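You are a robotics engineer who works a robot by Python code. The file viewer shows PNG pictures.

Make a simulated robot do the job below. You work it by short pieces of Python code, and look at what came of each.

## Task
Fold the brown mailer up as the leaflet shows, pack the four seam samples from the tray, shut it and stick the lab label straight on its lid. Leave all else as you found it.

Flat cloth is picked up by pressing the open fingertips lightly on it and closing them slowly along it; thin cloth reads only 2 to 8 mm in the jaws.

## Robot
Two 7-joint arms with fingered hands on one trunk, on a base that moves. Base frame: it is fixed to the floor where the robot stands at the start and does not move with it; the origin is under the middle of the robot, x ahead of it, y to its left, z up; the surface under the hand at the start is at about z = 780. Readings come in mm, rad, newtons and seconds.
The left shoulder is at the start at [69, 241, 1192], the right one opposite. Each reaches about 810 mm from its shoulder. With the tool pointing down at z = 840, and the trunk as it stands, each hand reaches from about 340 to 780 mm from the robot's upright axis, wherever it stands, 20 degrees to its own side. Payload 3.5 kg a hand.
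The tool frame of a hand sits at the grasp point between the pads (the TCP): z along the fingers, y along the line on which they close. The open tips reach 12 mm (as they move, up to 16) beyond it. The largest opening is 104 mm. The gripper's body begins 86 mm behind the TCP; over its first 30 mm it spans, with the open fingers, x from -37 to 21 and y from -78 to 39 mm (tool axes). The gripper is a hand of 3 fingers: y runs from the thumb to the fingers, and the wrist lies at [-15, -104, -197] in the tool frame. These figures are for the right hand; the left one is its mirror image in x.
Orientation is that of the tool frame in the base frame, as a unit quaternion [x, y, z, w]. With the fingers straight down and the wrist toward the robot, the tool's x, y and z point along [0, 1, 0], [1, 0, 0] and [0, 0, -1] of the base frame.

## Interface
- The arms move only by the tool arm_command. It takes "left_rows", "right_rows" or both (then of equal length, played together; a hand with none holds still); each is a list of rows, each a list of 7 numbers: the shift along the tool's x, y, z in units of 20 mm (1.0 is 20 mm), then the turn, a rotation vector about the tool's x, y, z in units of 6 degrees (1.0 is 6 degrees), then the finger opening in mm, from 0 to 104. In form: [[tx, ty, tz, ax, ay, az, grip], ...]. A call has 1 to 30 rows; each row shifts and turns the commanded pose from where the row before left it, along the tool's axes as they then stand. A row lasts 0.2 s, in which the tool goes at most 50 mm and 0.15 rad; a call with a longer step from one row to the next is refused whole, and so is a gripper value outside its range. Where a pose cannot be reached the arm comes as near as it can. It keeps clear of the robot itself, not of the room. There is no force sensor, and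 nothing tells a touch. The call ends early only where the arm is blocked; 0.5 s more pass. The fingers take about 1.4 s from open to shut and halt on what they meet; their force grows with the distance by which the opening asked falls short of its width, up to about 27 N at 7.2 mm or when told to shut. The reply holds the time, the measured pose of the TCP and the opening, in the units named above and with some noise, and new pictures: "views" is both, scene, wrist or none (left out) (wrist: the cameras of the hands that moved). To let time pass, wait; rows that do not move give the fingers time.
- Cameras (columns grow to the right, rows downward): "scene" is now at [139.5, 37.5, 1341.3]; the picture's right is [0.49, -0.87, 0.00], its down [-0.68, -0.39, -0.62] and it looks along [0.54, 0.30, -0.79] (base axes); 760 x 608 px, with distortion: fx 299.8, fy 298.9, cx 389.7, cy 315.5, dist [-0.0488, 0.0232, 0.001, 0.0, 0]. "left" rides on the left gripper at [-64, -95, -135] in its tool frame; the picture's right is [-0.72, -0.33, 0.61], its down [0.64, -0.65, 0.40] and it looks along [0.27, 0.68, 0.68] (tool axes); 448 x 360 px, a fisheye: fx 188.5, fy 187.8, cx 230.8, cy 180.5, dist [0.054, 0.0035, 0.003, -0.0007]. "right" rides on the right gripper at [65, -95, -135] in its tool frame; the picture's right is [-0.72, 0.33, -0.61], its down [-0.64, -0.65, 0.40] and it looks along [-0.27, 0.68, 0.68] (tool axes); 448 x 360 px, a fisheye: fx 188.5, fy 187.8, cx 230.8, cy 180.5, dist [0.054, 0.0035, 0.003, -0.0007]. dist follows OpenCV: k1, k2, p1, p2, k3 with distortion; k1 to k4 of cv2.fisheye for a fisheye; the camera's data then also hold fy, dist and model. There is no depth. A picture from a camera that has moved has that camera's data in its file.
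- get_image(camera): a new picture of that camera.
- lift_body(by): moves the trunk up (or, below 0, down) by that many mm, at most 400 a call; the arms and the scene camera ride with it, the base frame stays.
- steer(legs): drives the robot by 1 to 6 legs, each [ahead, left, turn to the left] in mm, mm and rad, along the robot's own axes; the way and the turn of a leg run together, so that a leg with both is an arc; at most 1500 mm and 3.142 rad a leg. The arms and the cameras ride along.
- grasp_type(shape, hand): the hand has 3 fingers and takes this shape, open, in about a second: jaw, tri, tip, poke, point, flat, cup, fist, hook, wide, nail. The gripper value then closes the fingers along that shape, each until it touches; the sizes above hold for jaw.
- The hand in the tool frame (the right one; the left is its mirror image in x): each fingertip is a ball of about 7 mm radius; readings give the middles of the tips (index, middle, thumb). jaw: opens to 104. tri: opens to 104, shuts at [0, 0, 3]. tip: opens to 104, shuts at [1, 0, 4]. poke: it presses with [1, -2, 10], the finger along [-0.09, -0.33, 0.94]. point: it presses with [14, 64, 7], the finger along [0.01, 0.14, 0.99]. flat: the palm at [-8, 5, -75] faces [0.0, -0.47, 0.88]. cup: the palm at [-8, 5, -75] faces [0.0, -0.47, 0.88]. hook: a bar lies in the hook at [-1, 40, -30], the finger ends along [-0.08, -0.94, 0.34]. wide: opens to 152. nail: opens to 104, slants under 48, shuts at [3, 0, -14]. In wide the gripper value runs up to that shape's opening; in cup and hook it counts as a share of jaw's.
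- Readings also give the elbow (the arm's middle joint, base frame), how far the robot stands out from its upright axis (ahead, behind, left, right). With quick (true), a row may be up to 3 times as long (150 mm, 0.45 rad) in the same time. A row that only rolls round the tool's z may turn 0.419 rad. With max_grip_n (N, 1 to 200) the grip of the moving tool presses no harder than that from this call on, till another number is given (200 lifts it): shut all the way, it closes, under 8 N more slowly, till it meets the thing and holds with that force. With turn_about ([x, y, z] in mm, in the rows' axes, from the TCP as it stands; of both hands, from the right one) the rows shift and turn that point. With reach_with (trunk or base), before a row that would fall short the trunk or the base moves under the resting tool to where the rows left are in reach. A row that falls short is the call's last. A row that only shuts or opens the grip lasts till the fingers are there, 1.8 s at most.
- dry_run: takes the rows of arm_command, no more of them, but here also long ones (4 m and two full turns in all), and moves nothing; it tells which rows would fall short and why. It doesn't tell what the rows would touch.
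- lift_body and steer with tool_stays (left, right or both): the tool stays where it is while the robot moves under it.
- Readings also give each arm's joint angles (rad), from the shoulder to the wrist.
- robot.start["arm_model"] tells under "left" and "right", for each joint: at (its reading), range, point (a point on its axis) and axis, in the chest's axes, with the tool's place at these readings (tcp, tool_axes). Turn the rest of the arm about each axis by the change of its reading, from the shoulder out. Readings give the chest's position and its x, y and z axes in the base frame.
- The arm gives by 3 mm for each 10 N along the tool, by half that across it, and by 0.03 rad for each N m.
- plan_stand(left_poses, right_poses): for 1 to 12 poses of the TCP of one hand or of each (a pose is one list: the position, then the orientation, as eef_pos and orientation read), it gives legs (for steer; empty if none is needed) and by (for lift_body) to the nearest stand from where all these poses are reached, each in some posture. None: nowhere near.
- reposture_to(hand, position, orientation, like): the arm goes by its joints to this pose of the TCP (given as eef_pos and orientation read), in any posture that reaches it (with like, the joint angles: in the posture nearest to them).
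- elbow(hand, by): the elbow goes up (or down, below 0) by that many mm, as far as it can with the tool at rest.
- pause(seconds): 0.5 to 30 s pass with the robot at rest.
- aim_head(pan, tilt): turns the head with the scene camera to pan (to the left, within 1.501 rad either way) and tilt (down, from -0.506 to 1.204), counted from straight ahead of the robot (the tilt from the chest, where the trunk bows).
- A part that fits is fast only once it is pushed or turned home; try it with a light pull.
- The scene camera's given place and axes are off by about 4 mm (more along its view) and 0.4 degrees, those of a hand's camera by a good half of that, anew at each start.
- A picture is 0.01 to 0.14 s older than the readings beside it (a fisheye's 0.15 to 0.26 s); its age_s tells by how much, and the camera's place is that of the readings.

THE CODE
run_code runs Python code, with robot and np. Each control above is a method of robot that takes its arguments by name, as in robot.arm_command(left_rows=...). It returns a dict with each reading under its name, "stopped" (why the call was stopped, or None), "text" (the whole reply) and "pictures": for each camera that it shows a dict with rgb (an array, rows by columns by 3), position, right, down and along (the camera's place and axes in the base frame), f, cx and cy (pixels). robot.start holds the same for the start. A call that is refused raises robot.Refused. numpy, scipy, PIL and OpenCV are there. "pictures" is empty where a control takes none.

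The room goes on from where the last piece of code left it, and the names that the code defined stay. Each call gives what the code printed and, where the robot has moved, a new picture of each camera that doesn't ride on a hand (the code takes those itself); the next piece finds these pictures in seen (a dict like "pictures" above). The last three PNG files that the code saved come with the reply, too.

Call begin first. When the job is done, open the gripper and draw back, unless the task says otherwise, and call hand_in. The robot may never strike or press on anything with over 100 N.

Request:
begin()

```text
The code runs in /workdir/runs/start0.
time: 0.0
left_eef_pos: [345.5, 379.1, 930.8]
left_orientation: [0.707, 0.708, -0.001, -0.001]
left_grip_width: 103.6
left_shape: jaw
left_fingertips: [[-6.2, 57.9, 2.9], [11.0, 59.2, 3.4], [0.4, -59.0, 2.2]]
left_joint angles: [-0.447, 0.916, 0.618, 2.492, 0.894, -1.36, 0.443]
left_elbow: [-4.2, 491.4, 1037.2]
right_eef_pos: [455.6, 10.4, 1002.6]
right_orientation: [0.707, 0.707, -0.001, 0.0]
right_grip_width: 103.4
right_shape: jaw
right_fingertips: [[5.8, 58.2, 3.2], [-11.1, 59.6, 4.7], [-0.7, -58.8, 1.7]]
right_joint angles: [1.59, 0.23, -1.433, 1.974, -2.286, 1.784, -1.532]
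right_elbow: [366.2, -284.1, 1161.3]
trunk travel left (down, up): [-289.0, 465.0]
robot x, y, heading: [-0.0, 2.6, -0.001]
stands out: [532.0, 240.0, 566.0, 340.0]
chest position: [48.7, 0.3, 1194.8]
chest axes: [[0.9907, 0.0, -0.1364], [0.0, 1.0, 0.0], [0.1364, 0.0, 0.9907]]
head pan, tilt: [0.517, 0.904]
at 0 s; pictures: scene
```

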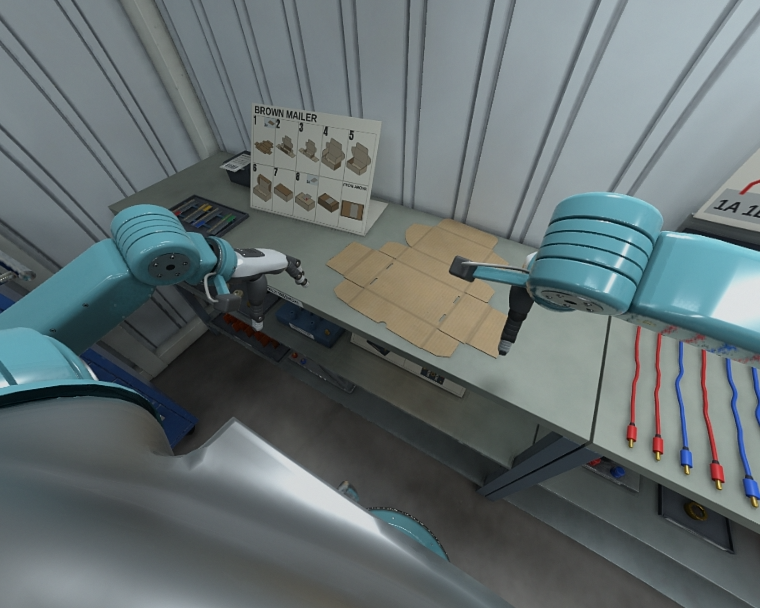

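```python
import cv2, json
from PIL import Image
s=robot.start
print(s.keys())
print(s['arm_model'])
p=s['pictures']['scene']
print({k:v for k,v in p.items() if k!='rgb'})
im=Image.fromarray(p['rgb']).crop((150,80,550,380)).resize((1600,1200),Image.LANCZOS); im.save('a.png')
```

```text
dict_keys(['stopped', 'text', 'time', 'left_eef_pos', 'left_orientation', 'left_grip_width', 'left_shape', 'left_fingertips', 'left_joint angles', 'left_elbow', 'right_eef_pos', 'right_orientation', 'right_grip_width', 'right_shape', 'right_fingertips', 'right_joint angles', 'right_elbow', 'trunk travel left (down, up)', 'robot x, y, heading', 'stands out', 'chest position', 'chest axes', 'head pan, tilt', 'pictures', 'arm_model'])
{'left': {'at': [-0.44733, 0.917, 0.61837, 2.4932, 0.89431, -1.36048, 0.44366], 'range': [[-1.15192, 2.96706], [-0.40143, 2.56563], [-2.56563, 2.56563], [0.03491, 2.51327], [-2.86234, 2.86234], [-2.00713, 2.00713], [-3.00197, 3.00197]], 'point': [[20.0, 173.5, 0.0], [20.0, 240.5, 0.0], [-3.8, 312.3, -49.6], [-32.5, 490.0, -163.6], [53.2, 474.5, -129.4], [199.7, 395.0, -39.5], [238.5, 395.0, -78.5]], 'axis': [[0.0, -1.0, 0.0], [0.9016, 0.0, -0.4325], [0.2631, -0.7937, 0.5484], [0.2429, -0.4957, -0.8339], [-0.7736, 0.4197, -0.4748], [-0.3043, -0.9032, -0.3026], [-0.7051, 0.0, 0.7091]], 'slides': [False, False, False, False, False, False, False], 'tcp': [330.0, 379.9, -220.7], 'tool_axes': [[0.0, 1.0, -0.0001], [0.9907, 0.0, 0.1364], [0.1364, 0.0, -0.9907]]}, 'right': {'at': [1.58965, 0.23003, -1.43239, 1.97397, -2.28656, 1.78442, -1.53153], 'range': [[-1.15192, 2.96706], [-0.40143, 2.56563], [-2.56563, 2.56563], [0.03491, 2.51327], [-2.86234, 2.86234], [-2.00713, 2.00713], [-3.00197, 3.00197]], 'point': [[20.0, -173.5, 0.0], [20.0, -240.5, 0.0], [108.1, -261.2,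 1.7], [320.0, -281.6, 9.6], [332.5, -189.8, 22.7], [299.1, -4.9, 46.1], [337.8, -4.9, 7.1]], 'axis': [[0.0, -1.0, 0.0], [0.0188, 0.0, -0.9998], [0.9735, -0.2281, 0.0184], [-0.0501, -0.1343, 0.9897], [-0.1766, 0.9765, 0.1235], [-0.7089, -0.0391, -0.7043], [0.7048, 0.0001, -0.7094]], 'slides': [False, False, False, False, False, False, False], 'tcp': [429.4, 10.2, -135.1], 'tool_axes': [[0.0, 1.0, 0.0002], [0.9907, 0.0, 0.136], [0.136, 0.0002, -0.9907]]}}
{'position': array([ 139.5,   37.5, 1341.3]), 'right': array([ 0.4933, -0.8699,  0.    ]), 'down': array([-0.6837, -0.3877, -0.6183]), 'along': array([ 0.5378,  0.305 , -0.7859]), 'f': 299.8, 'cx': 389.7, 'cy': 315.5, 'fy': 298.9, 'dist': array([-0.0488,  0.0232,  0.001 ,  0.    ,  0.    ]), 'model': 'radial', 'age_s': 0.101}
at 0 s; pictures: a.png
```

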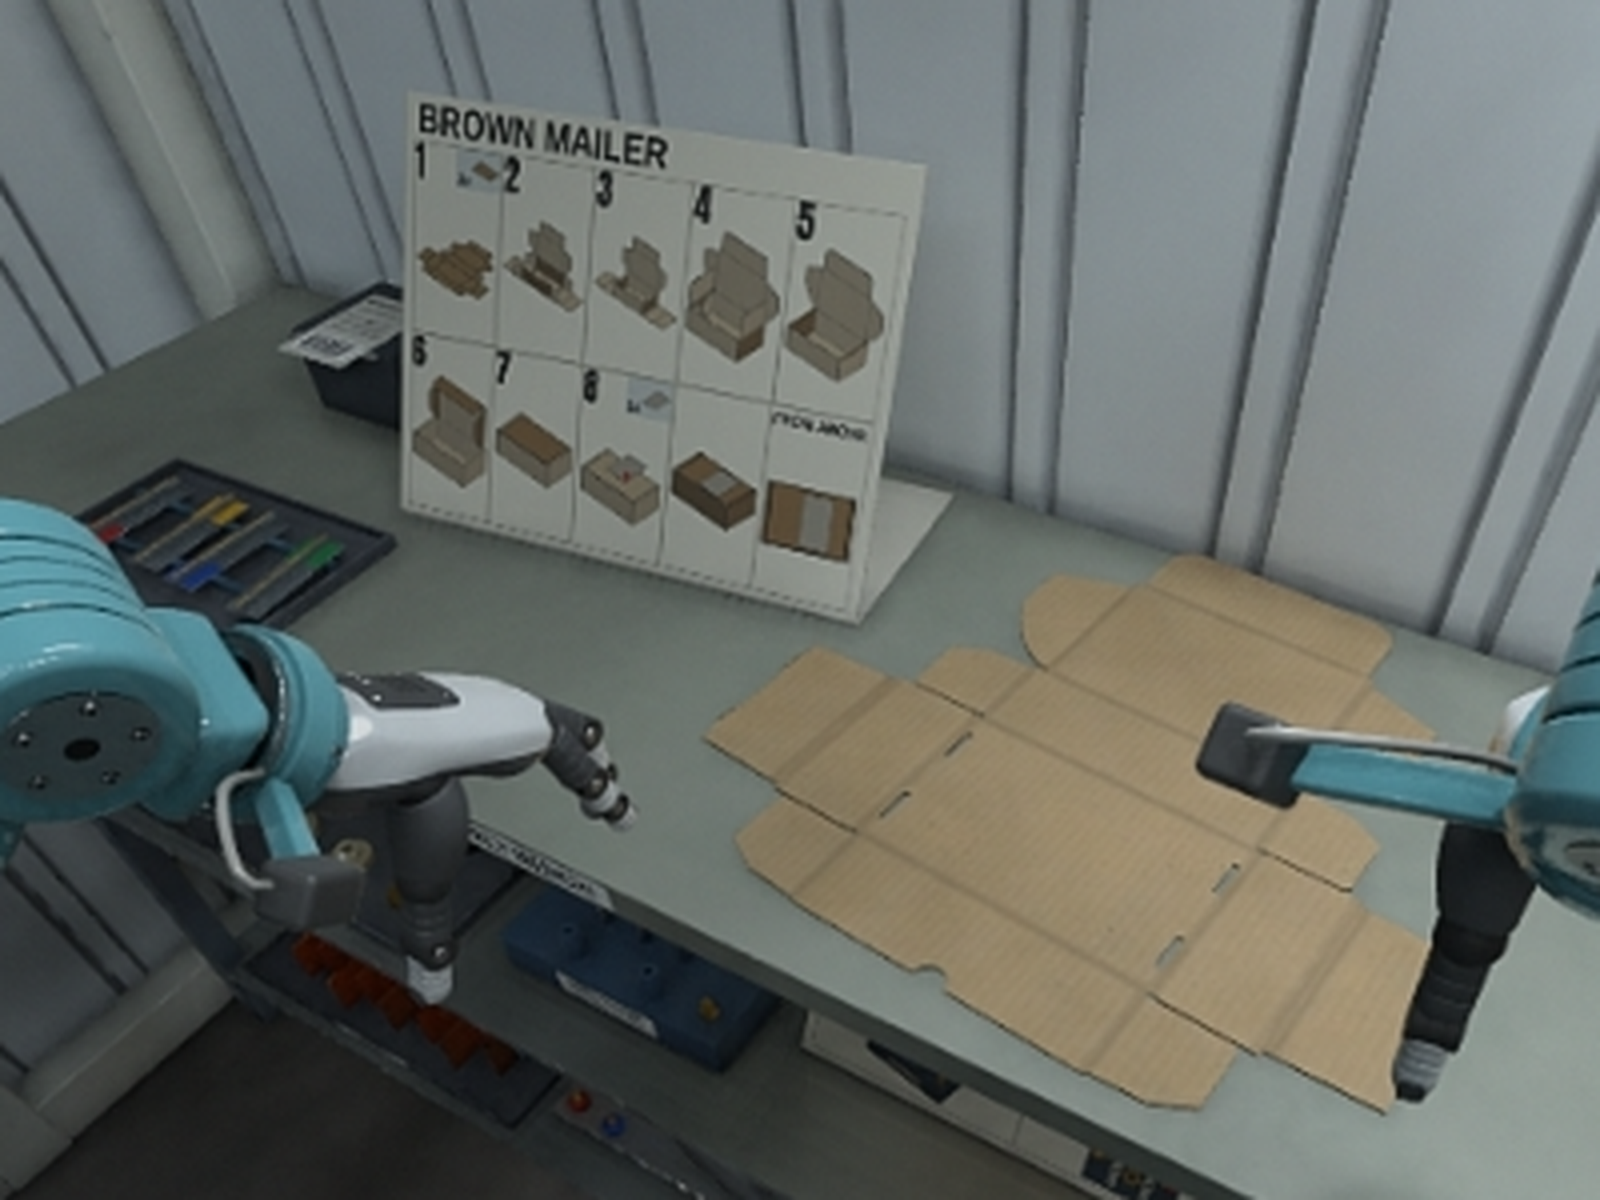

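```python
lib = r'''
import numpy as np, cv2
from PIL import Image, ImageDraw
from scipy.spatial.transform import Rotation as Rot, Slerp
np.set_printoptions(precision=2, suppress=True, linewidth=160)
A=lambda *a: np.array(a[0] if len(a)==1 else a,float)
def unit(v):
    v=np.array(v,float); return v/np.linalg.norm(v)
def Kof(p): return np.array([[p['f'],0,p['cx']],[0,p.get('fy',p['f']),p['cy']],[0,0,1]],float)
def Rof(p): return np.stack([p['right'],p['down'],p['along']],1)
def isfish(p): return 'fish' in p['model']
def ray(p,uv):
    uv=np.array(uv,float).reshape(-1,1,2)
    if isfish(p): n=cv2.fisheye.undistortPoints(uv,Kof(p),np.array(p['dist'][:4],float))
    else: n=cv2.undistortPoints(uv,Kof(p),np.array(p['dist'],float))
    n=n.reshape(-1,2); d=np.c_[n,np.ones(len(n))]@Rof(p).T
    return d/np.linalg.norm(d,axis=1,keepdims=True)
def onz(p,uv,z):
    d=ray(p,uv); t=(z-p['position'][2])/d[:,2]
    return p['position']+d*t[:,None]
def onplane(p,uv,p0,n):
    d=ray(p,uv); n=A(n); t=((A(p0)-p['position'])@n)/(d@n)
    return p['position']+d*t[:,None]
def proj(p,P):
    P=np.array(P,float).reshape(-1,3); c=(P-p['position'])@Rof(p)
    if isfish(p):
        r=np.hypot(c[:,0],c[:,1])+1e-9; th=np.arctan2(r,c[:,2]); k=p['dist']
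        td=th*(1+k[0]*th**2+k[1]*th**4+k[2]*th**6+k[3]*th**8)
        x=c[:,0]/r*td; y=c[:,1]/r*td
    else:
        z=np.maximum(c[:,2],1e-3); a=c[:,0]/z; b=c[:,1]/z; k=p['dist']; r2=a*a+b*b
        f=1+k[0]*r2+k[1]*r2*r2+k[4]*r2**3
        x=a*f+2*k[2]*a*b+k[3]*(r2+2*a*a); y=b*f+k[2]*(r2+2*b*b)+2*k[3]*a*b
    return np.c_[p['f']*x+p['cx'],p.get('fy',p['f'])*y+p['cy']]
def tri(*obs):
    M=np.zeros((3,3)); b=np.zeros(3); L=[]
    for p,uv in obs:
        d=ray(p,uv)[0]; Q=np.eye(3)-np.outer(d,d); M+=Q; b+=Q@p['position']; L.append((Q,p['position']))
    X=np.linalg.solve(M,b)
    return X,[round(float(np.linalg.norm(Q@(X-o))),1) for Q,o in L]
def warp(p,P):
    h,w=P.shape[:2]; uv=proj(p,P.reshape(-1,3)).reshape(h,w,2).astype(np.float32)
    return cv2.remap(np.ascontiguousarray(p['rgb']),uv[...,0],uv[...,1],cv2.INTER_CUBIC)
def ortho(p,x0,x1,y0,y1,z,s=2,grid=50,name=None):
    # up=+x, left=+y
    xs=x1-np.arange(int((x1-x0)*s))/s; ys=y1-np.arange(int((y1-y0)*s))/s
    X,Y=np.meshgrid(xs,ys,indexing='ij'); im=warp(p,np.stack([X,Y,np.full_like(X,z)],-1))
    if grid:
        for x in np.arange(np.ceil(x0/grid)*grid,x1,grid):
            r=int(round((x1-x)*s)); cv2.putText(im,str(int(x)),(2,r-2),0,0.45,(255,255,0),1)
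            for y in np.arange(np.ceil(y0/grid)*grid,y1,grid):
                c=int(round((y1-y)*s)); cv2.drawMarker(im,(c,r),(255,0,0),cv2.MARKER_CROSS,7,1)
        for y in np.arange(np.ceil(y0/grid)*grid,y1,grid):
            cv2.putText(im,str(int(y)),(int((y1-y)*s)+2,12),0,0.45,(255,255,0),1)
    if name: Image.fromarray(im).save(name)
    return im
def look(p,at,fov=40,n=900,up=(0,0,1),name=None,h=None):
    h=h or n
    a=unit(A(at)-p['position']); r=unit(np.cross(a,up)); d=np.cross(a,r); f=n/2/np.tan(np.radians(fov/2))
    u,v=np.meshgrid(np.arange(n)-n/2,np.arange(h)-h/2)
    P=p['position']+(a*f+u[...,None]*r+v[...,None]*d)
    im=warp(p,P)
    if name: Image.fromarray(im).save(name)
    return dict(rgb=im,position=p['position'],right=r,down=d,along=a,f=f,fy=f,cx=n/2,cy=h/2,dist=np.zeros(5),model='radial')
def big(p,name,k=3,box=None):
    im=Image.fromarray(p['rgb'] if isinstance(p,dict) else p)
    if box: im=im.crop(box)
    im.resize((int(im.width*k),int(im.height*k)),Image.LANCZOS).save(name)
ST={}
def upd(r):
    for k,v in r.items():
        if k not in('pictures','text'): ST[k]=v
    return r
def pose(h): return A(ST[h+'_eef_pos']),Rot.from_quat(ST[h+'_orientation']).as_matrix()
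def pic(c):
    r=robot.get_image(camera=c)
    return r['pictures'][c]
def RZ(d): return Rot.from_euler('z',d,degrees=True).as_matrix()
def RX(d): return Rot.from_euler('x',d,degrees=True).as_matrix()
def RY(d): return Rot.from_euler('y',d,degrees=True).as_matrix()
def RA(ax,d): return Rot.from_rotvec(unit(ax)*np.radians(d)).as_matrix()
R0=np.array([[0,1,0],[1,0,0],[0,0,-1]],float)
def Q(R): return [float(v) for v in Rot.from_matrix(R).as_quat()]
'''
open('lib.py','w').write(lib); exec(lib)
upd(robot.start)
p=robot.start['pictures']['scene']
ortho(p,300,950,-250,1100,780,1.2,50,'a.png')
r=robot.get_image(camera='left'); print(r.keys(), r['text'])
big(r['pictures']['left'],'b.png',2)
big(pic('right'),'c.png',2)
```

```text
dict_keys(['stopped', 'text', 'taken', 'pictures']) taken
at 0 s; pictures: a.png, b.png, c.png
```

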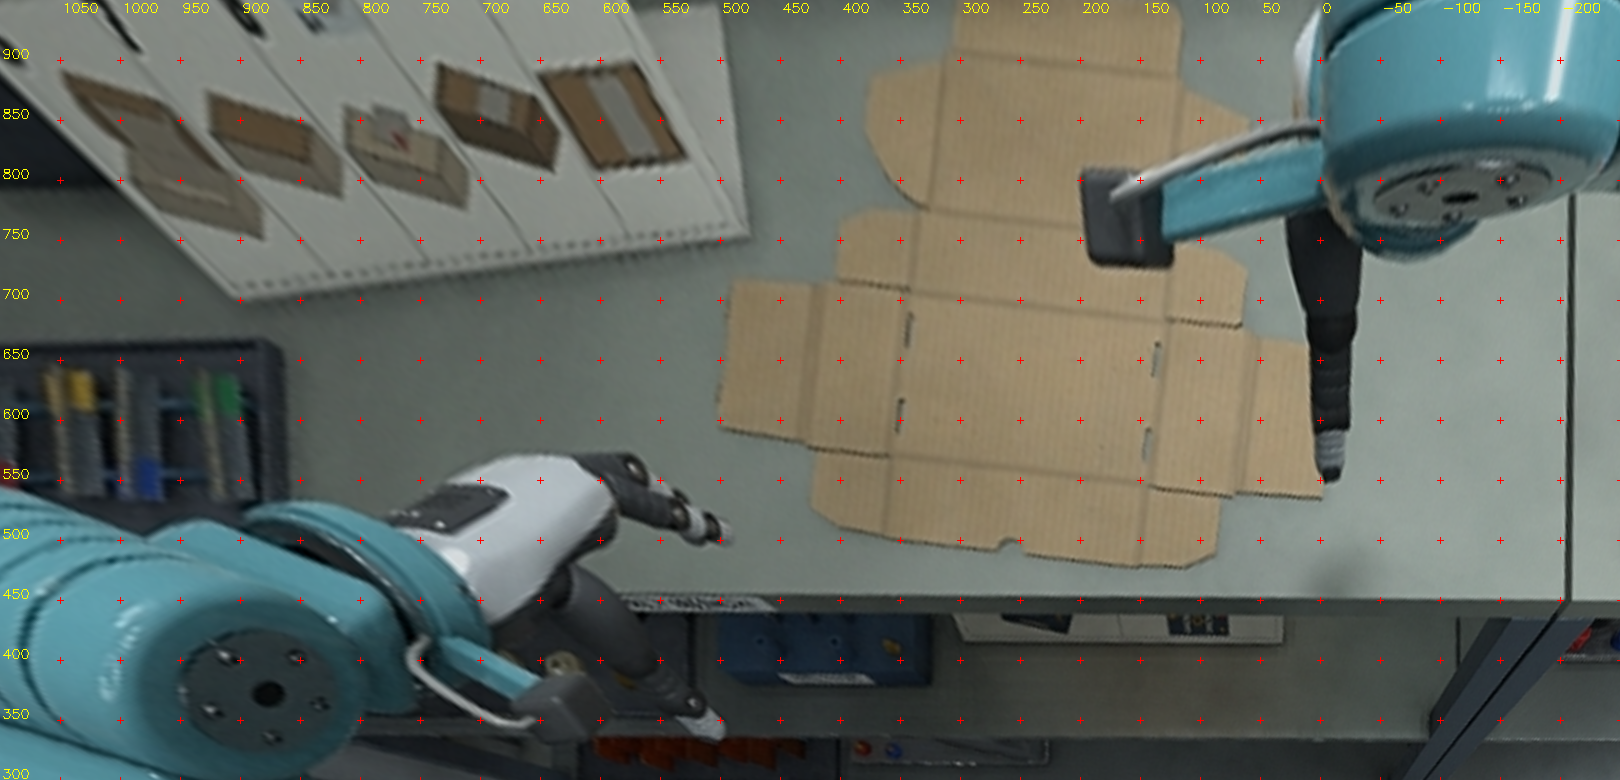

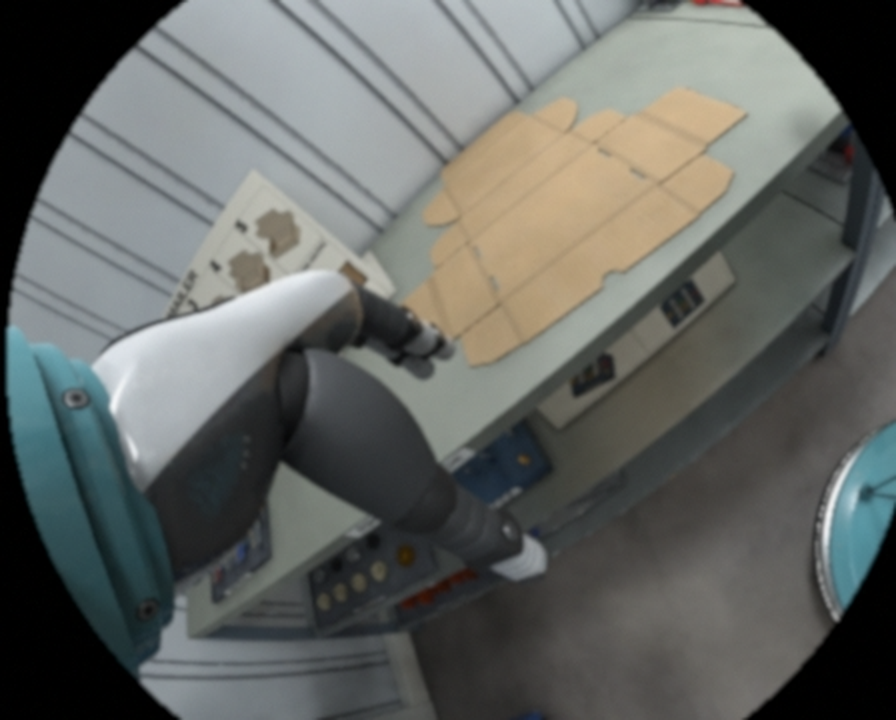

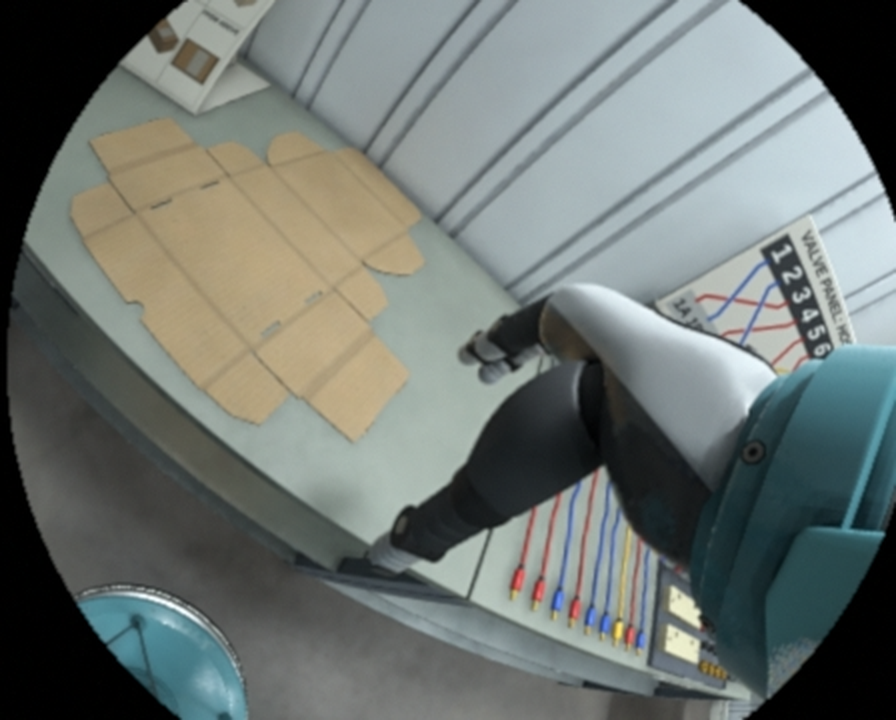

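```python
lib2 = r'''
AM=robot.start['arm_model']
def chest(): return A(ST['chest position']),A(ST['chest axes']).T
def fk(h,q,ch=None,full=False):
    m=AM[h]; R=np.eye(3); t=np.zeros(3); pts=[]; axs=[]
    for i in range(7):
        a=A(m['axis'][i]); a/=np.linalg.norm(a); p=A(m['point'][i])
        pts.append(R@p+t); axs.append(R@a)
        d=q[i]-m['at'][i]; Kx=np.array([[0,-a[2],a[1]],[a[2],0,-a[0]],[-a[1],a[0],0]])
        Ri=np.eye(3)+np.sin(d)*Kx+(1-np.cos(d))*Kx@Kx
        t=R@(p-Ri@p)+t; R=R@Ri
    c,C=ch or chest()
    P=C@(R@A(m['tcp'])+t)+c; T=C@R@A(m['tool_axes']).T
    if full: return P,T,np.array(pts)@C.T+c,np.array(axs)@C.T
    return P,T
def ik(h,P,T,q0=None,ch=None,it=80,marg=0.06,center=0.0):
    q=A(q0 if q0 is not None else ST[h+'_joint angles']); rg=A(AM[h]['range']); lo=rg[:,0]+marg; hi=rg[:,1]-marg
    q=np.clip(q,lo,hi)
    for k in range(it):
        p,t,pts,axs=fk(h,q,ch,True)
        e=np.r_[(P-p)/200,Rot.from_matrix(T@t.T).as_rotvec()]
        if np.linalg.norm(e)<1e-3: break
        J=np.r_[np.cross(axs,p-pts).T/200,axs.T]
        w=np.ones(7)
        for _ in range(3):
            Jw=J*w; dq=w*(Jw.T@np.linalg.solve(Jw@Jw.T+0.004*np.eye(6),e))
            bad=((q<=lo+1e-6)&(dq<0))|((q>=hi-1e-6)&(dq>0))
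            if not bad.any(): break
            w[bad]=0
        dq*=min(1,0.3/(np.abs(dq).max()+1e-9)); q=np.clip(q+dq,lo,hi)
    return q,np.linalg.norm(e[:3])*200,np.degrees(np.linalg.norm(e[3:]))
CMD={}
GR={'left':104.,'right':104.}
def sync(h=None):
    for k in ([h] if h else ['left','right']): CMD[k]=pose(k)
def mkrows(h,wps,v=40,w=7.5,start=None):
    # wps: list of (P,R,grip[,n]) ; None keeps
    p,R=start or CMD[h]; g=GR[h]; rows=[]
    for wp in wps:
        P=p if wp[0] is None else A(wp[0]); T=R if (len(wp)<2 or wp[1] is None) else wp[1]; G=g if (len(wp)<3 or wp[2] is None) else wp[2]
        rv=Rot.from_matrix(R.T@T).as_rotvec()
        n=int(max(1,np.ceil(np.linalg.norm(P-p)/v-1e-6),np.ceil(np.degrees(np.linalg.norm(rv))/w-1e-6)))
        if len(wp)>3: n=max(n,wp[3])
        d=(P-p)/n; dR=Rot.from_rotvec(rv/n).as_matrix()
        for i in range(n):
            rows.append([float(x) for x in np.r_[R.T@d/20,np.degrees(rv/n)/6,g+(G-g)*(i+1)/n]]); R=R@dR
        p=P; g=G
    return rows,(p,R),g
def integ(st,rows):
    p,R=st
    for r in rows:
        p=p+R@(A(r[:3])*20); R=R@Rot.from_rotvec(np.radians(A(r[3:6])*6)).as_matrix()
    return p,R
def err(h):
    p,R=pose(h); return p-CMD[h][0],np.degrees(Rot.from_matrix(R@CMD[h][1].T).as_rotvec())
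def play(rows,quiet=False,**kw):
    n=max(len(r) for r in rows.values())
    for h in rows:
        rows[h]=rows[h]+[[0,0,0,0,0,0,rows[h][-1][6]]]*(n-len(rows[h]))
    for i in range(0,n,30):
        r=upd(robot.arm_command(**{h+'_rows':rows[h][i:i+30] for h in rows},**kw))
        for h in rows:
            CMD[h]=integ(CMD[h],rows[h][i:i+30]); GR[h]=rows[h][i:i+30][-1][6]
        if r['stopped']:
            print('STOPPED',r['stopped'])
            for h in rows: print(h,pose(h)[0],'err',*err(h)); sync(h)
            raise RuntimeError('stopped')
    extra=[l for l in r['text'].split('\n') if l.split(':')[0] not in r]
    if extra: print(extra)
    if not quiet:
        for h in rows: print(h,pose(h)[0],'err',*err(h),'g',ST[h+'_grip_width'])
    return r
def go(left=None,right=None,v=40,w=7.5,quiet=False,**kw):
    rows={}
    for h,wps in(('left',left),('right',right)):
        if wps is not None:
            if isinstance(wps,tuple): wps=[wps]
            rows[h]=mkrows(h,wps,v,w)[0]
    return play(rows,quiet,**kw)
def dry(h,wps,v=40,w=7.5):
    if isinstance(wps,tuple): wps=[wps]
    rows=mkrows(h,wps,v,w)[0]
    if len(rows)>30: rows=mkrows(h,wps,400,60)[0]
    return robot.dry_run(**{h+'_rows':rows})['text']
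'''
open('lib2.py','w').write(lib2); exec(lib2)
sync()
print(fk('left',ST['left_joint angles']),pose('left'))
r=go(left=([345,380,1000],R0),right=([420,-100,1020],R0))
print(r['text'])
```

```text
(array([345.64, 380.44, 930.88]), array([[-0.,  1.,  0.],
       [ 1.,  0., -0.],
       [-0.,  0., -1.]])) (array([345.5, 379.1, 930.8]), array([[-0.,  1., -0.],
       [ 1.,  0., -0.],
       [ 0., -0., -1.]]))
left [346.4 381.9 964.4] err [  1.4   1.9 -35.6] [-0.    0.16  0.08] g 103.7
right [ 429.5  -64.9 1015.7] err [ 9.5 35.1 -4.3] [-0.  0. -0.] g 103.4
time: 1.1
left_eef_pos: [346.4, 381.9, 964.4]
left_orientation: [0.707, 0.708, -0.001, -0.001]
left_grip_width: 103.7
left_shape: jaw
left_fingertips: [[-6.2, 57.9, 2.9], [11.0, 59.2, 3.4], [0.4, -59.0, 2.2]]
left_joint angles: [-0.407, 0.97, 0.703, 2.512, 1.002, -1.442, 0.473]
left_elbow: [8.0, 500.8, 1047.3]
left hand out of reach, approached as far as the arm can: row 2 (row 2: joint 4 at its end (1 is at the shoulder); short by 34.0 mm and 0.0 rad)
right_eef_pos: [429.5, -64.9, 1015.7]
right_orientation: [0.707, 0.707, 0.0, 0.0]
right_grip_width: 103.4
right_shape: jaw
right_fingertips: [[5.8, 58.2, 3.2], [-11.1, 59.6, 4.7], [-0.7, -58.8, 1.7]]
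right_joint angles: [1.644, 0.49, -1.433, 2.246, -2.196, 1.775, -1.496]
right_elbow: [348.1, -356.1, 1178.8]
left joints allow a turn about the tool's z of: [3.84, 0.0]
right joints allow a turn about the tool's z of: [5.061, -1.047]
trunk travel left (down, up): [-289.0, 465.0]
robot x, y, heading: [-0.0, 2.7, -0.001]
stands out: [506.0, 240.0, 575.0, 418.0]
chest position: [49.0, 0.8, 1195.4]
chest axes: [[0.9908, 0.0, -0.1357], [-0.0001, 1.0, -0.0001], [0.1357, 0.0001, 0.9908]]
head pan, tilt: [0.517, 0.904]
at 1 s; pictures: scene
```

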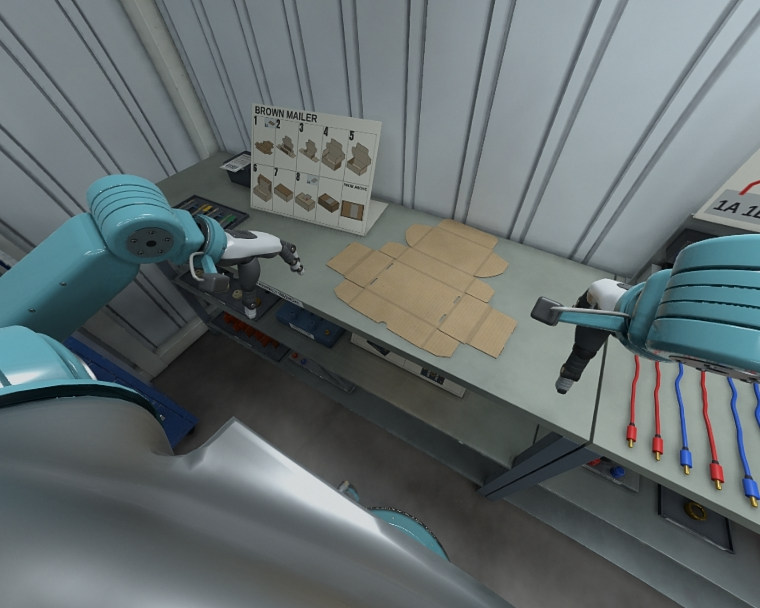

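```python
lib3=r'''
def play(rows,quiet=False,**kw):
    n=max(len(r) for r in rows.values())
    for h in rows:
        rows[h]=rows[h]+[[0,0,0,0,0,0,rows[h][-1][6]]]*(n-len(rows[h]))
    for i in range(0,n,30):
        r=upd(robot.arm_command(**{h+'_rows':rows[h][i:i+30] for h in rows},**kw))
        for h in rows:
            CMD[h]=integ(CMD[h],rows[h][i:i+30]); GR[h]=rows[h][i:i+30][-1][6]
        short=[l for l in r['text'].split('\n') if 'out of reach' in l or 'short by' in l or 'blocked' in l]
        if r['stopped'] or short:
            print('STOPPED',r['stopped'],short)
            for h in rows: print(h,pose(h)[0],'err',*err(h),A(ST[h+'_joint angles'])); sync(h)
            raise RuntimeError('stopped')
    if not quiet:
        for h in rows: print(h,pose(h)[0],'err',*err(h),'g',ST[h+'_grip_width'])
    return r
def steer(legs,**kw):
    r=upd(robot.steer(legs=legs,**kw)); sync(); print('steer',r['stopped'],ST['robot x, y, heading']); return r
def head(pan,tilt):
    r=upd(robot.aim_head(pan=pan,tilt=tilt)); return r['pictures']['scene']
def repo(h,P,R,like=None):
    kw={} if like is None else dict(like=[float(x) for x in like])
    r=upd(robot.reposture_to(hand=h,position=[float(x) for x in P],orientation=Q(R),**kw)); CMD[h]=(A(P),R); print(h,r['stopped'],pose(h)[0],'err',*err(h),A(ST[h+'_joint angles'])); return r
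def shape(h,s):
    r=upd(robot.grasp_type(shape=s,hand=h)); GR[h]=min(104,ST[h+'_grip_width']); print(h,s,ST[h+'_grip_width'],ST[h+'_fingertips']); return r
'''
open('lib3.py','w').write(lib3); exec(lib3)
sync()
steer([[0,620,0]])
p=head(0.15,0.65)
big(p,'a.png',2)
```

```text
steer stopped in leg 1: the robot was blocked (the scanner: something stands in an arm's way); the commanded pose is now the measured one [-0.4, 535.6, -0.004]
at 10 s; pictures: scene, a.png
```

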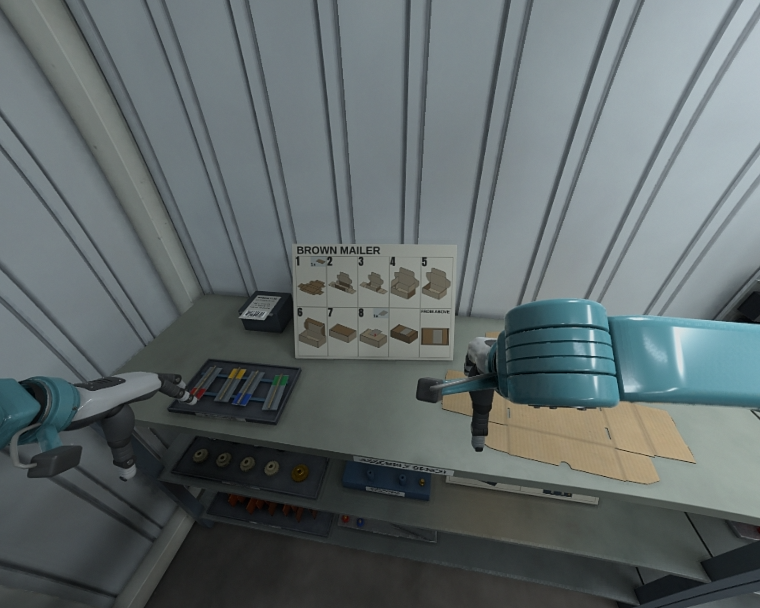

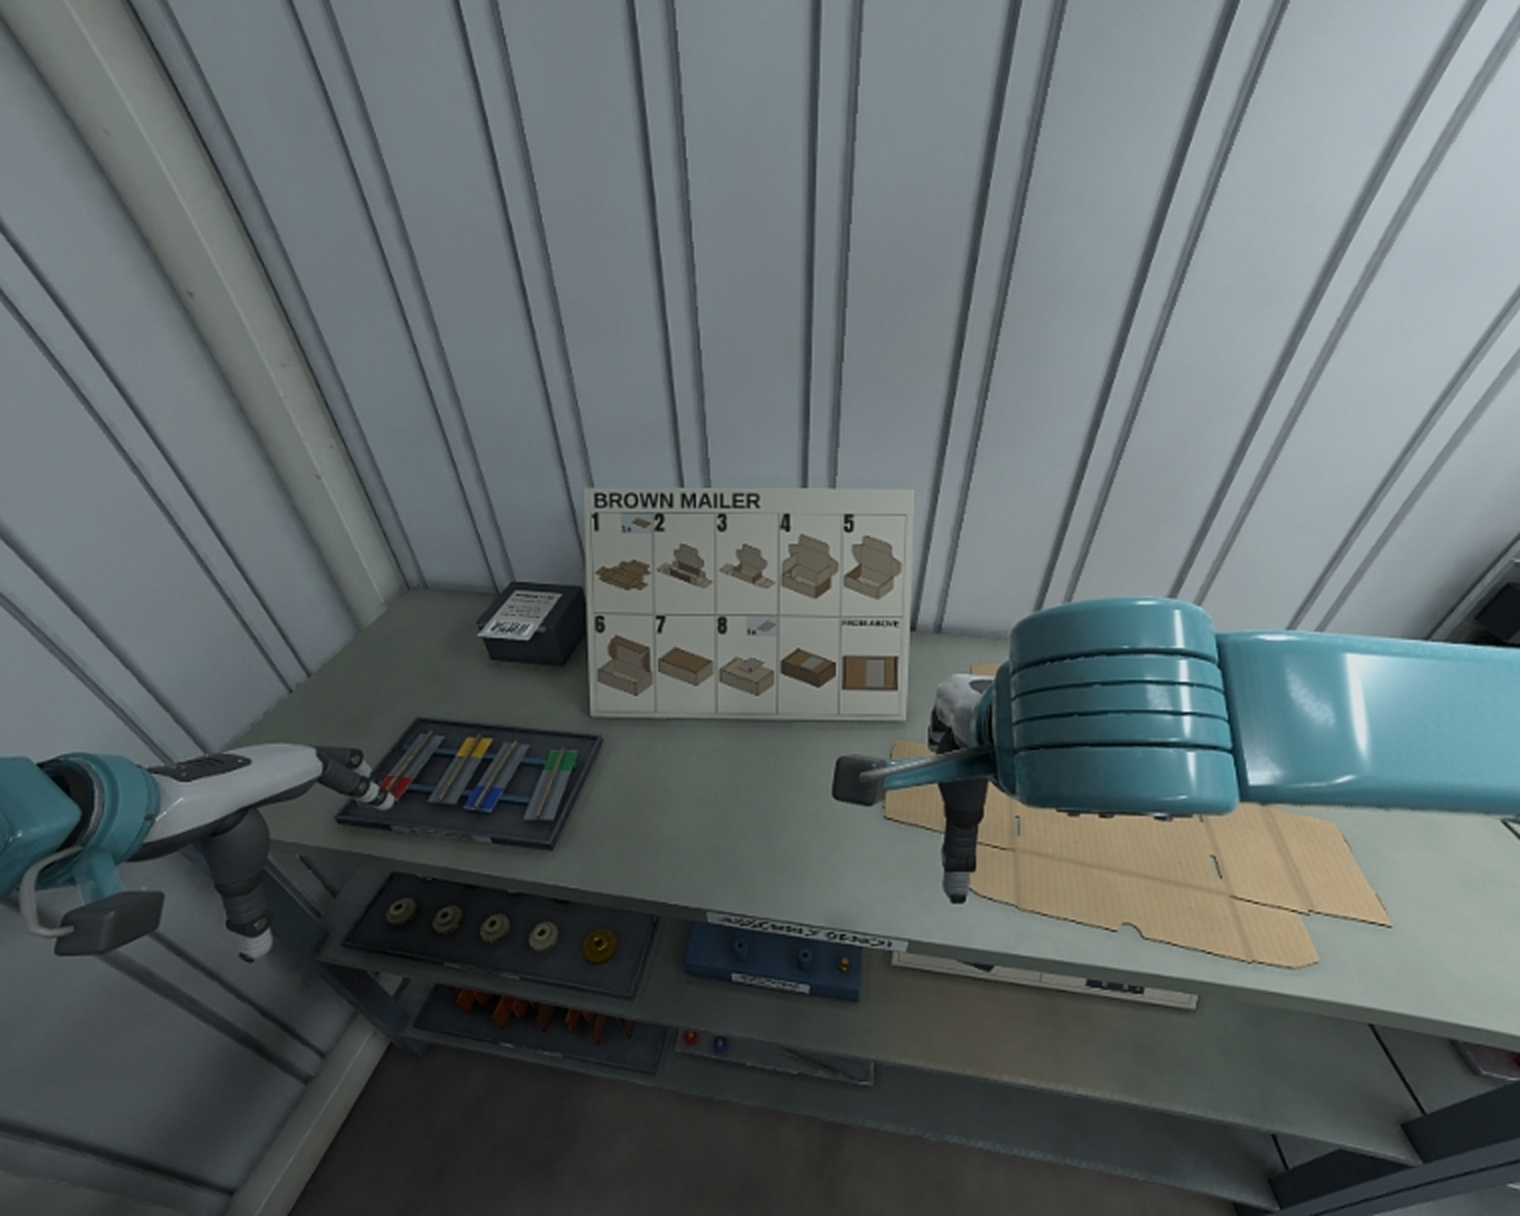

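```python
P1=p
pa=head(1.45,0.75); big(pa,'a.png',1.5)
pb=head(0.75,0.75); big(pb,'b.png',1.5)
print(ST['left_elbow'],ST['stands out'])
```

```text
[9.7, 1034.9, 1049.2] [506.0, 240.0, 575.0, 417.0]
at 13 s; pictures: scene, a.png, b.png
```

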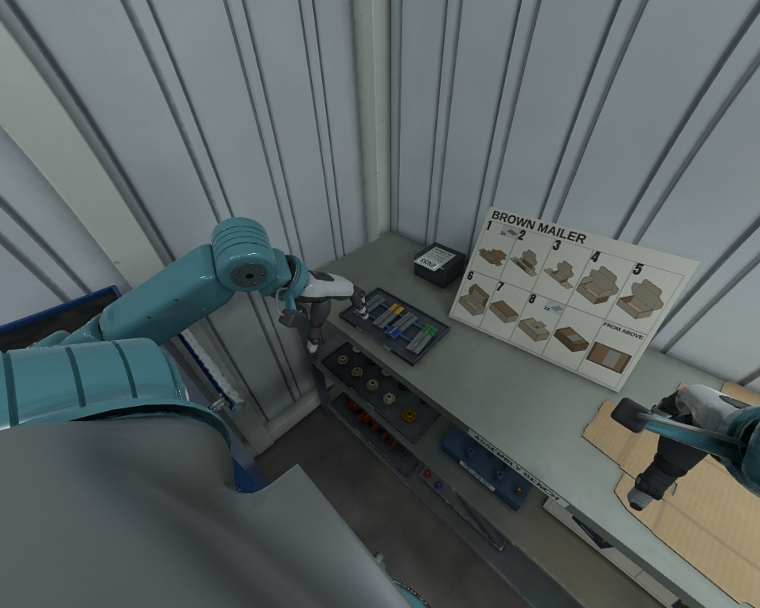

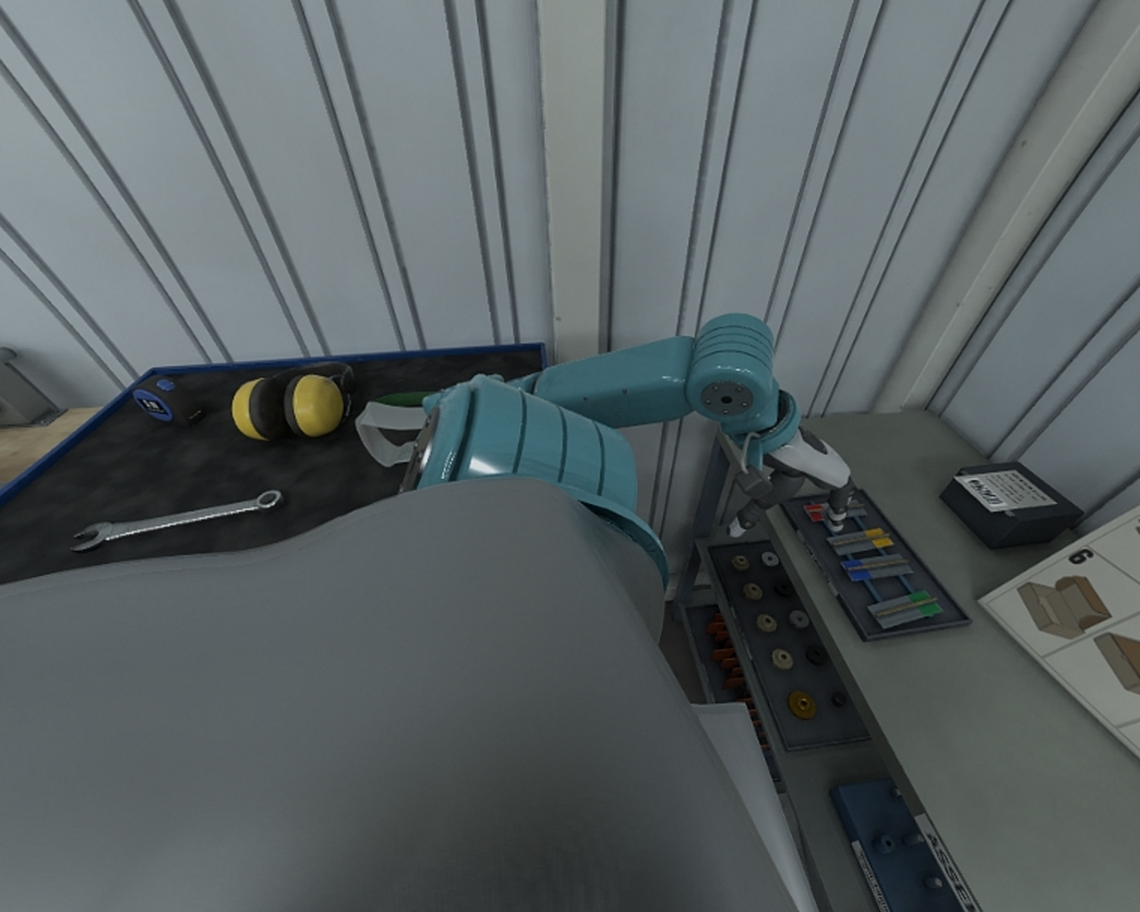

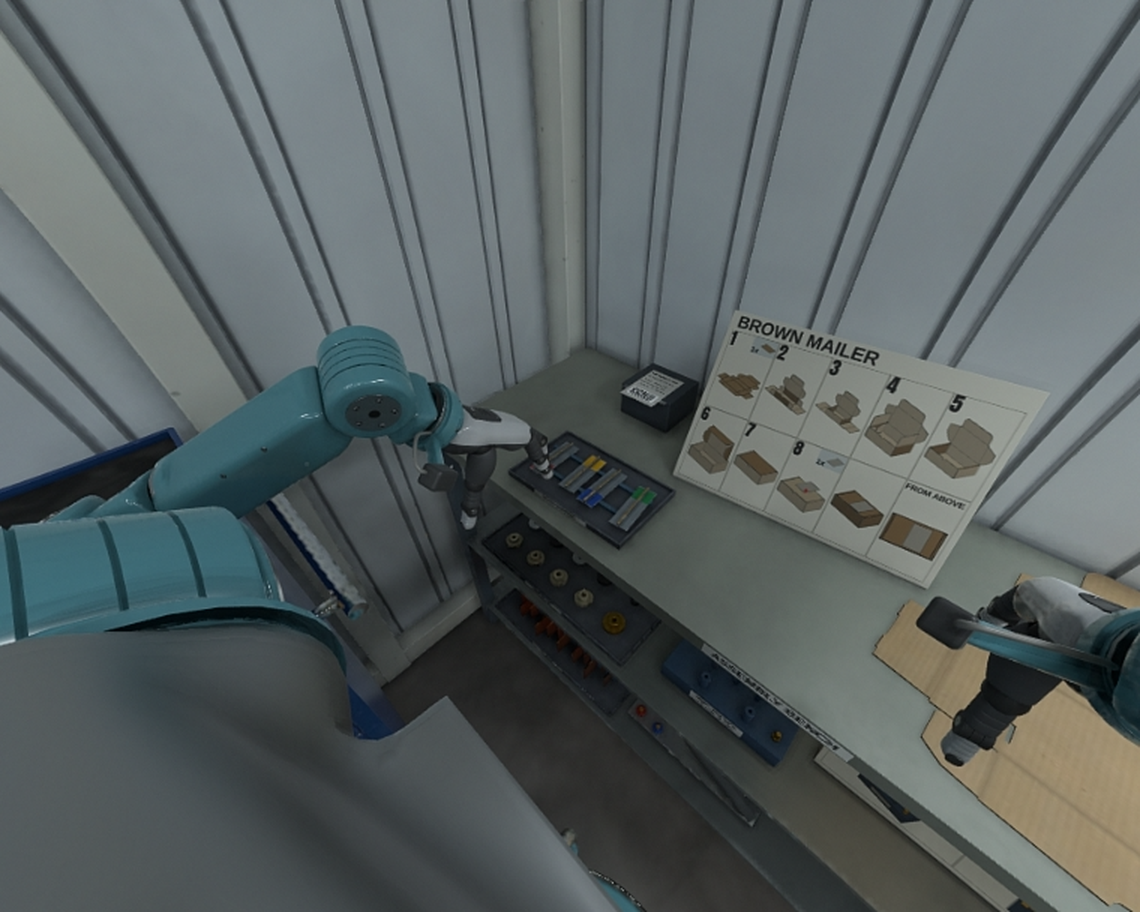

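```python
steer([[0,-200,0]])
pa2=head(1.45,0.75); big(pa2,'a.png',1.5)
P2=head(0.4,0.65); big(P2,'b.png',2)
print(P1['position'],P2['position'])
```

```text
steer None [-5.5, 342.9, -0.0]
[ 160.4  549.4 1363.4] [ 153.9  374.7 1363.2]
at 18 s; pictures: scene, a.png, b.png
```

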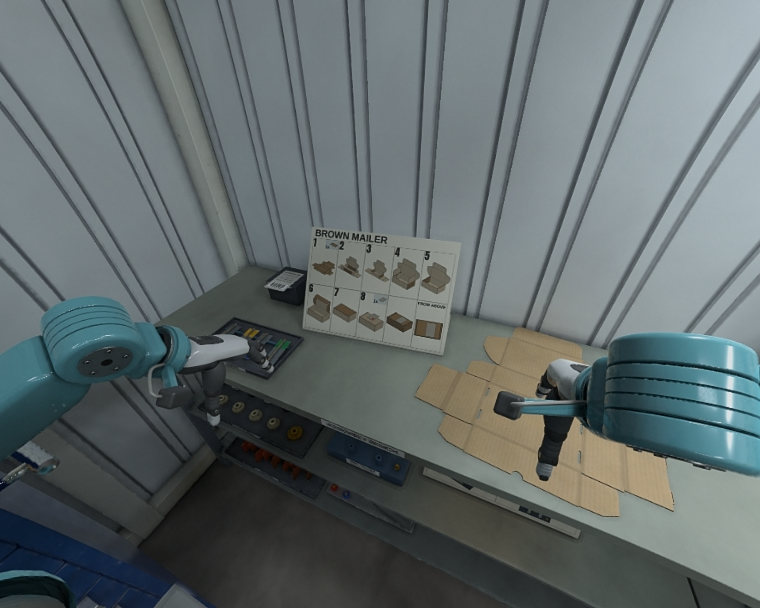

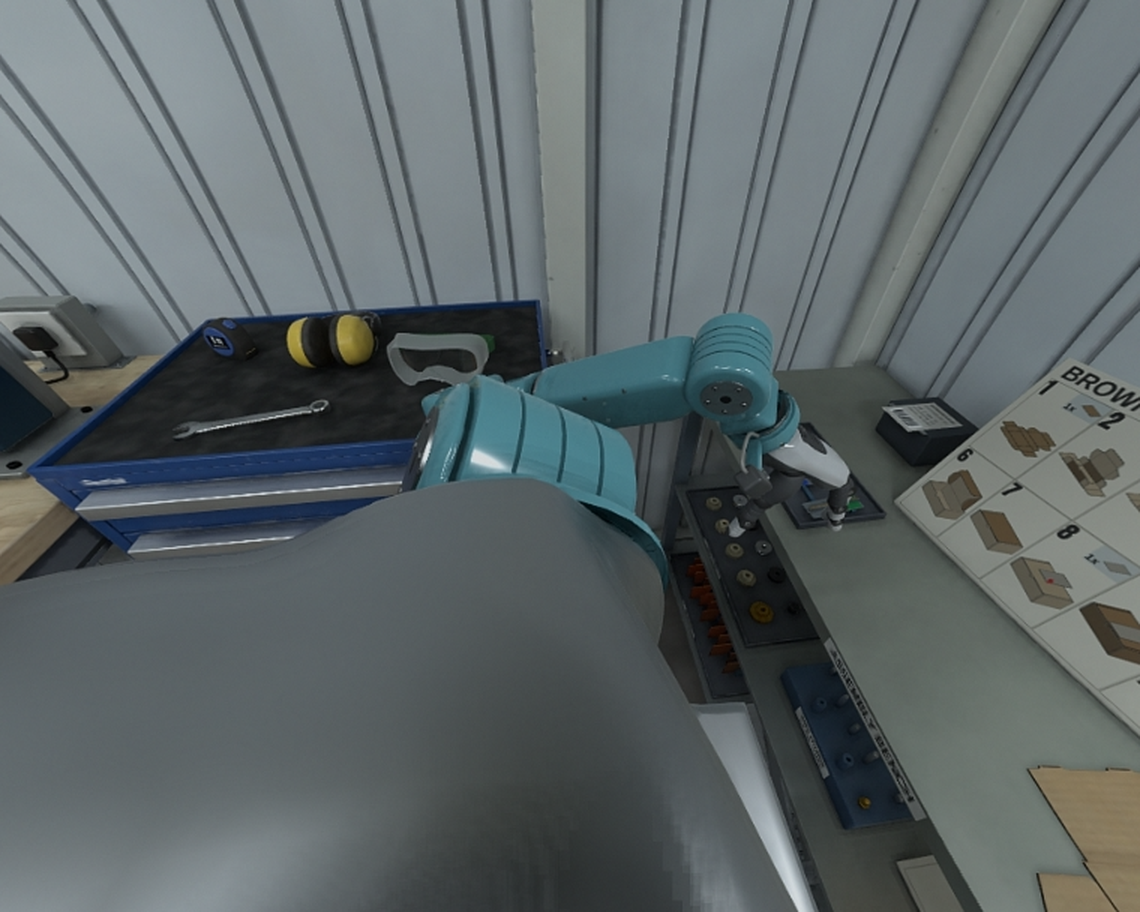

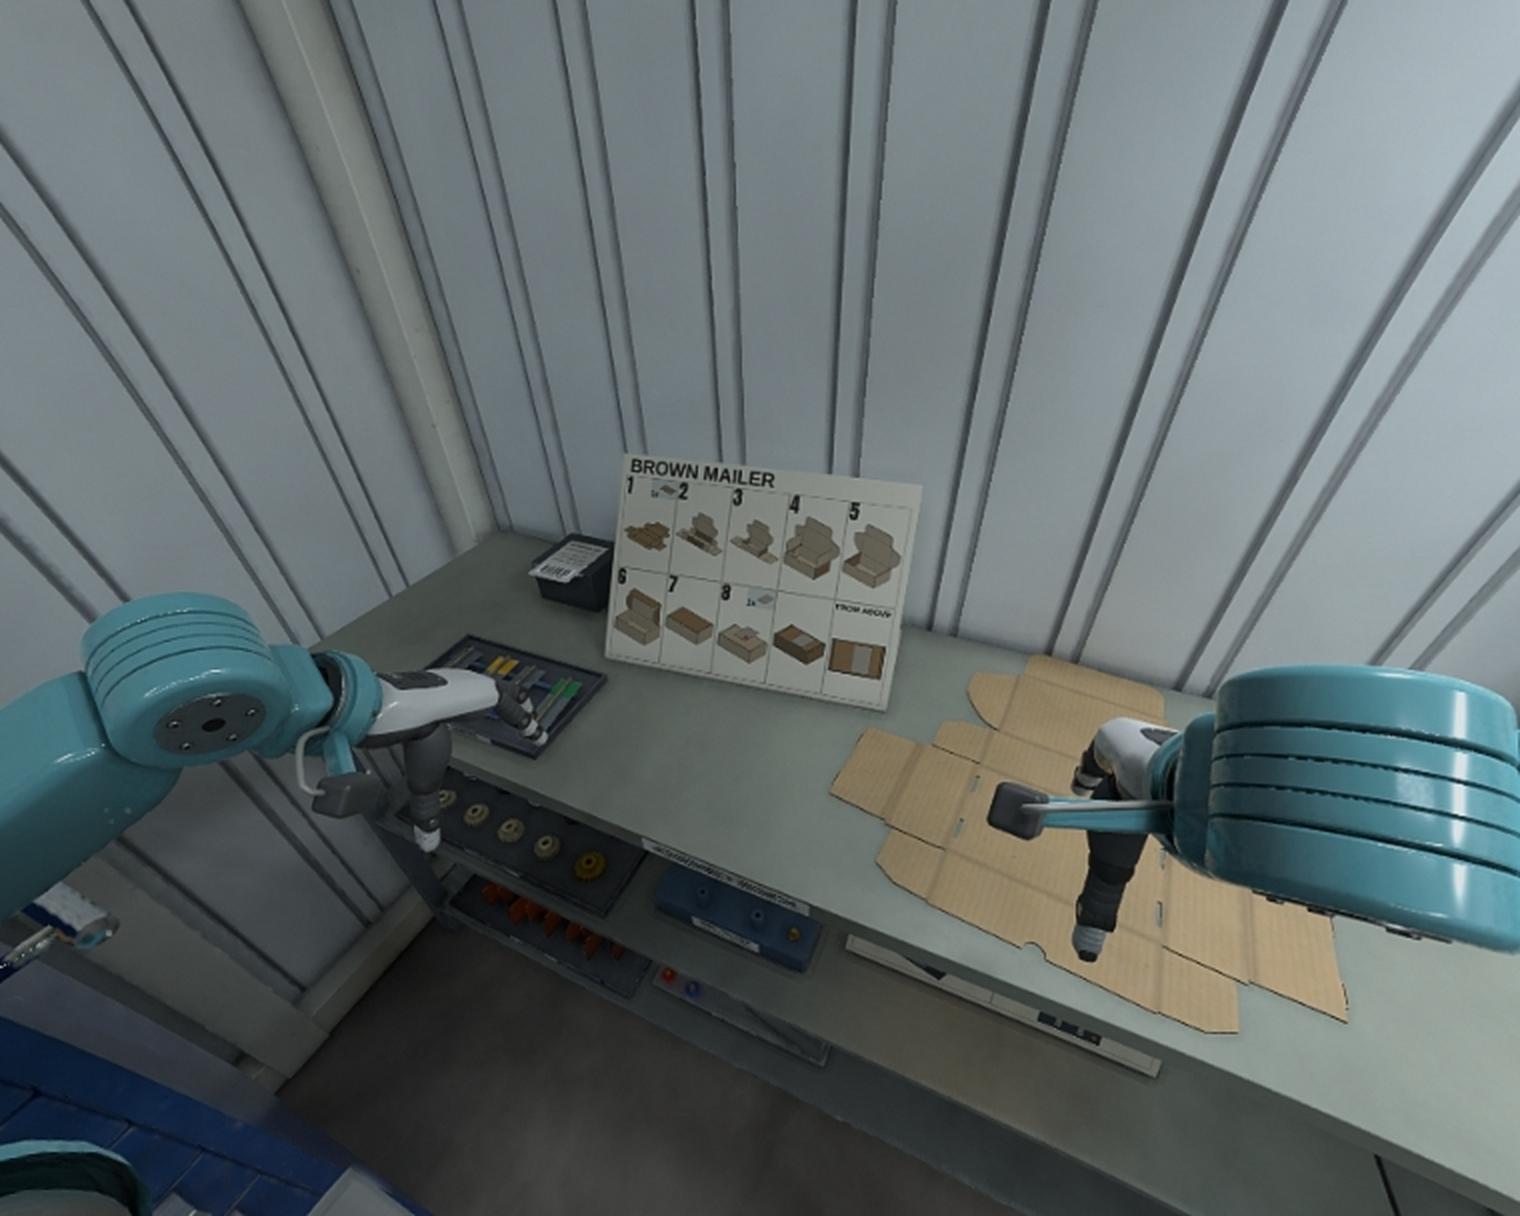

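```python
P0=robot.start['pictures']['scene']
h=lambda u,v,k:(u/k-0.5+0.5/k,v/k-0.5+0.5/k)
print('cart far corner',tri((pa,h(543,345,1.5)),(pa2,h(539,301,1.5))))
print('wrench ring',tri((pa,h(270,499,1.5)),(pa2,h(319,406,1.5))))
print('wrench ',tri((pa,h(72,549,1.5)),(pa2,h(174,438,1.5))))
print(onz(pa2,[h(30,470,1.5),h(410,443,1.5)],980))
c0=lambda u,v:(150+u/4-0.375,80+v/4-0.375)
print('TL',tri((P0,c0(409,92)),(P1,h(585,489,2)),(P2,h(624,453,2))))
print('TR',tri((P0,c0(927,165)),(P1,h(914,490,2)),(P2,h(923,485,2))))
print('BL',tri((P0,c0(402,508)),(P1,h(590,717,2)),(P2,h(605,656,2))))
print('BR',tri((P0,c0(858,622)),(P1,h(906,720,2)),(P2,h(887,709,2))))
print('blank corner',tri((P0,c0(705,738)),(P1,h(884,817,2)),(P2,h(831,793,2))))
print('blank corner R',tri((P0,c0(1388,1113)),(P1,h(1392,926,2)),(P2,h(1348,1021,2))))
print('table far corner',tri((P0,c0(278,283)),(P1,h(405,588,2)),(P2,h(497,531,2))))
print(onz(P2,[h(960,637,2),h(1200,696,2)],780))
print('label',tri((P1,h(476,636,2)),(P2,h(528,572,2))),tri((P1,h(528,642,2)),(P2,h(567,583,2))))
```

```text
cart far corner (array([ 100.63, 1345.1 ,  987.48]), [1.5, 1.5])
wrench ring (array([-246.39, 1028.15,  972.46]), [0.6, 0.6])
wrench  (array([-431.54,  977.24,  970.4 ]), [0.3, 0.3])
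[[-558.76  915.36  980.  ]
 [ -90.33  909.6   980.  ]]
TL (array([ 834.09,  901.16, 1051.45]), [2.0, 2.4, 1.5])
TR (array([ 884.12,  484.96, 1053.48]), [1.7, 1.5, 0.3])
BL (array([686.04, 882.85, 792.42]), [2.2, 3.4, 1.2])
BR (array([739.75, 465.63, 793.31]), [1.4, 2.3, 0.9])
blank corner (array([586.44, 491.97, 786.69]), [2.0, 1.6, 0.7])
blank corner R (array([528.54,  -1.7 , 787.76]), [1.7, 1.5, 0.8])
table far corner (array([ 946.95, 1346.34,  785.81]), [3.0, 1.4, 1.8])
[[958.27 401.84 780.  ]
 [953.18  58.77 780.  ]]
label (array([ 748.54, 1064.2 ,  860.36]), [2.3, 2.3]) (array([747.78, 985.79, 859.12]), [2.2, 2.2])
at 18 s; pictures: none, as the robot has not moved
```

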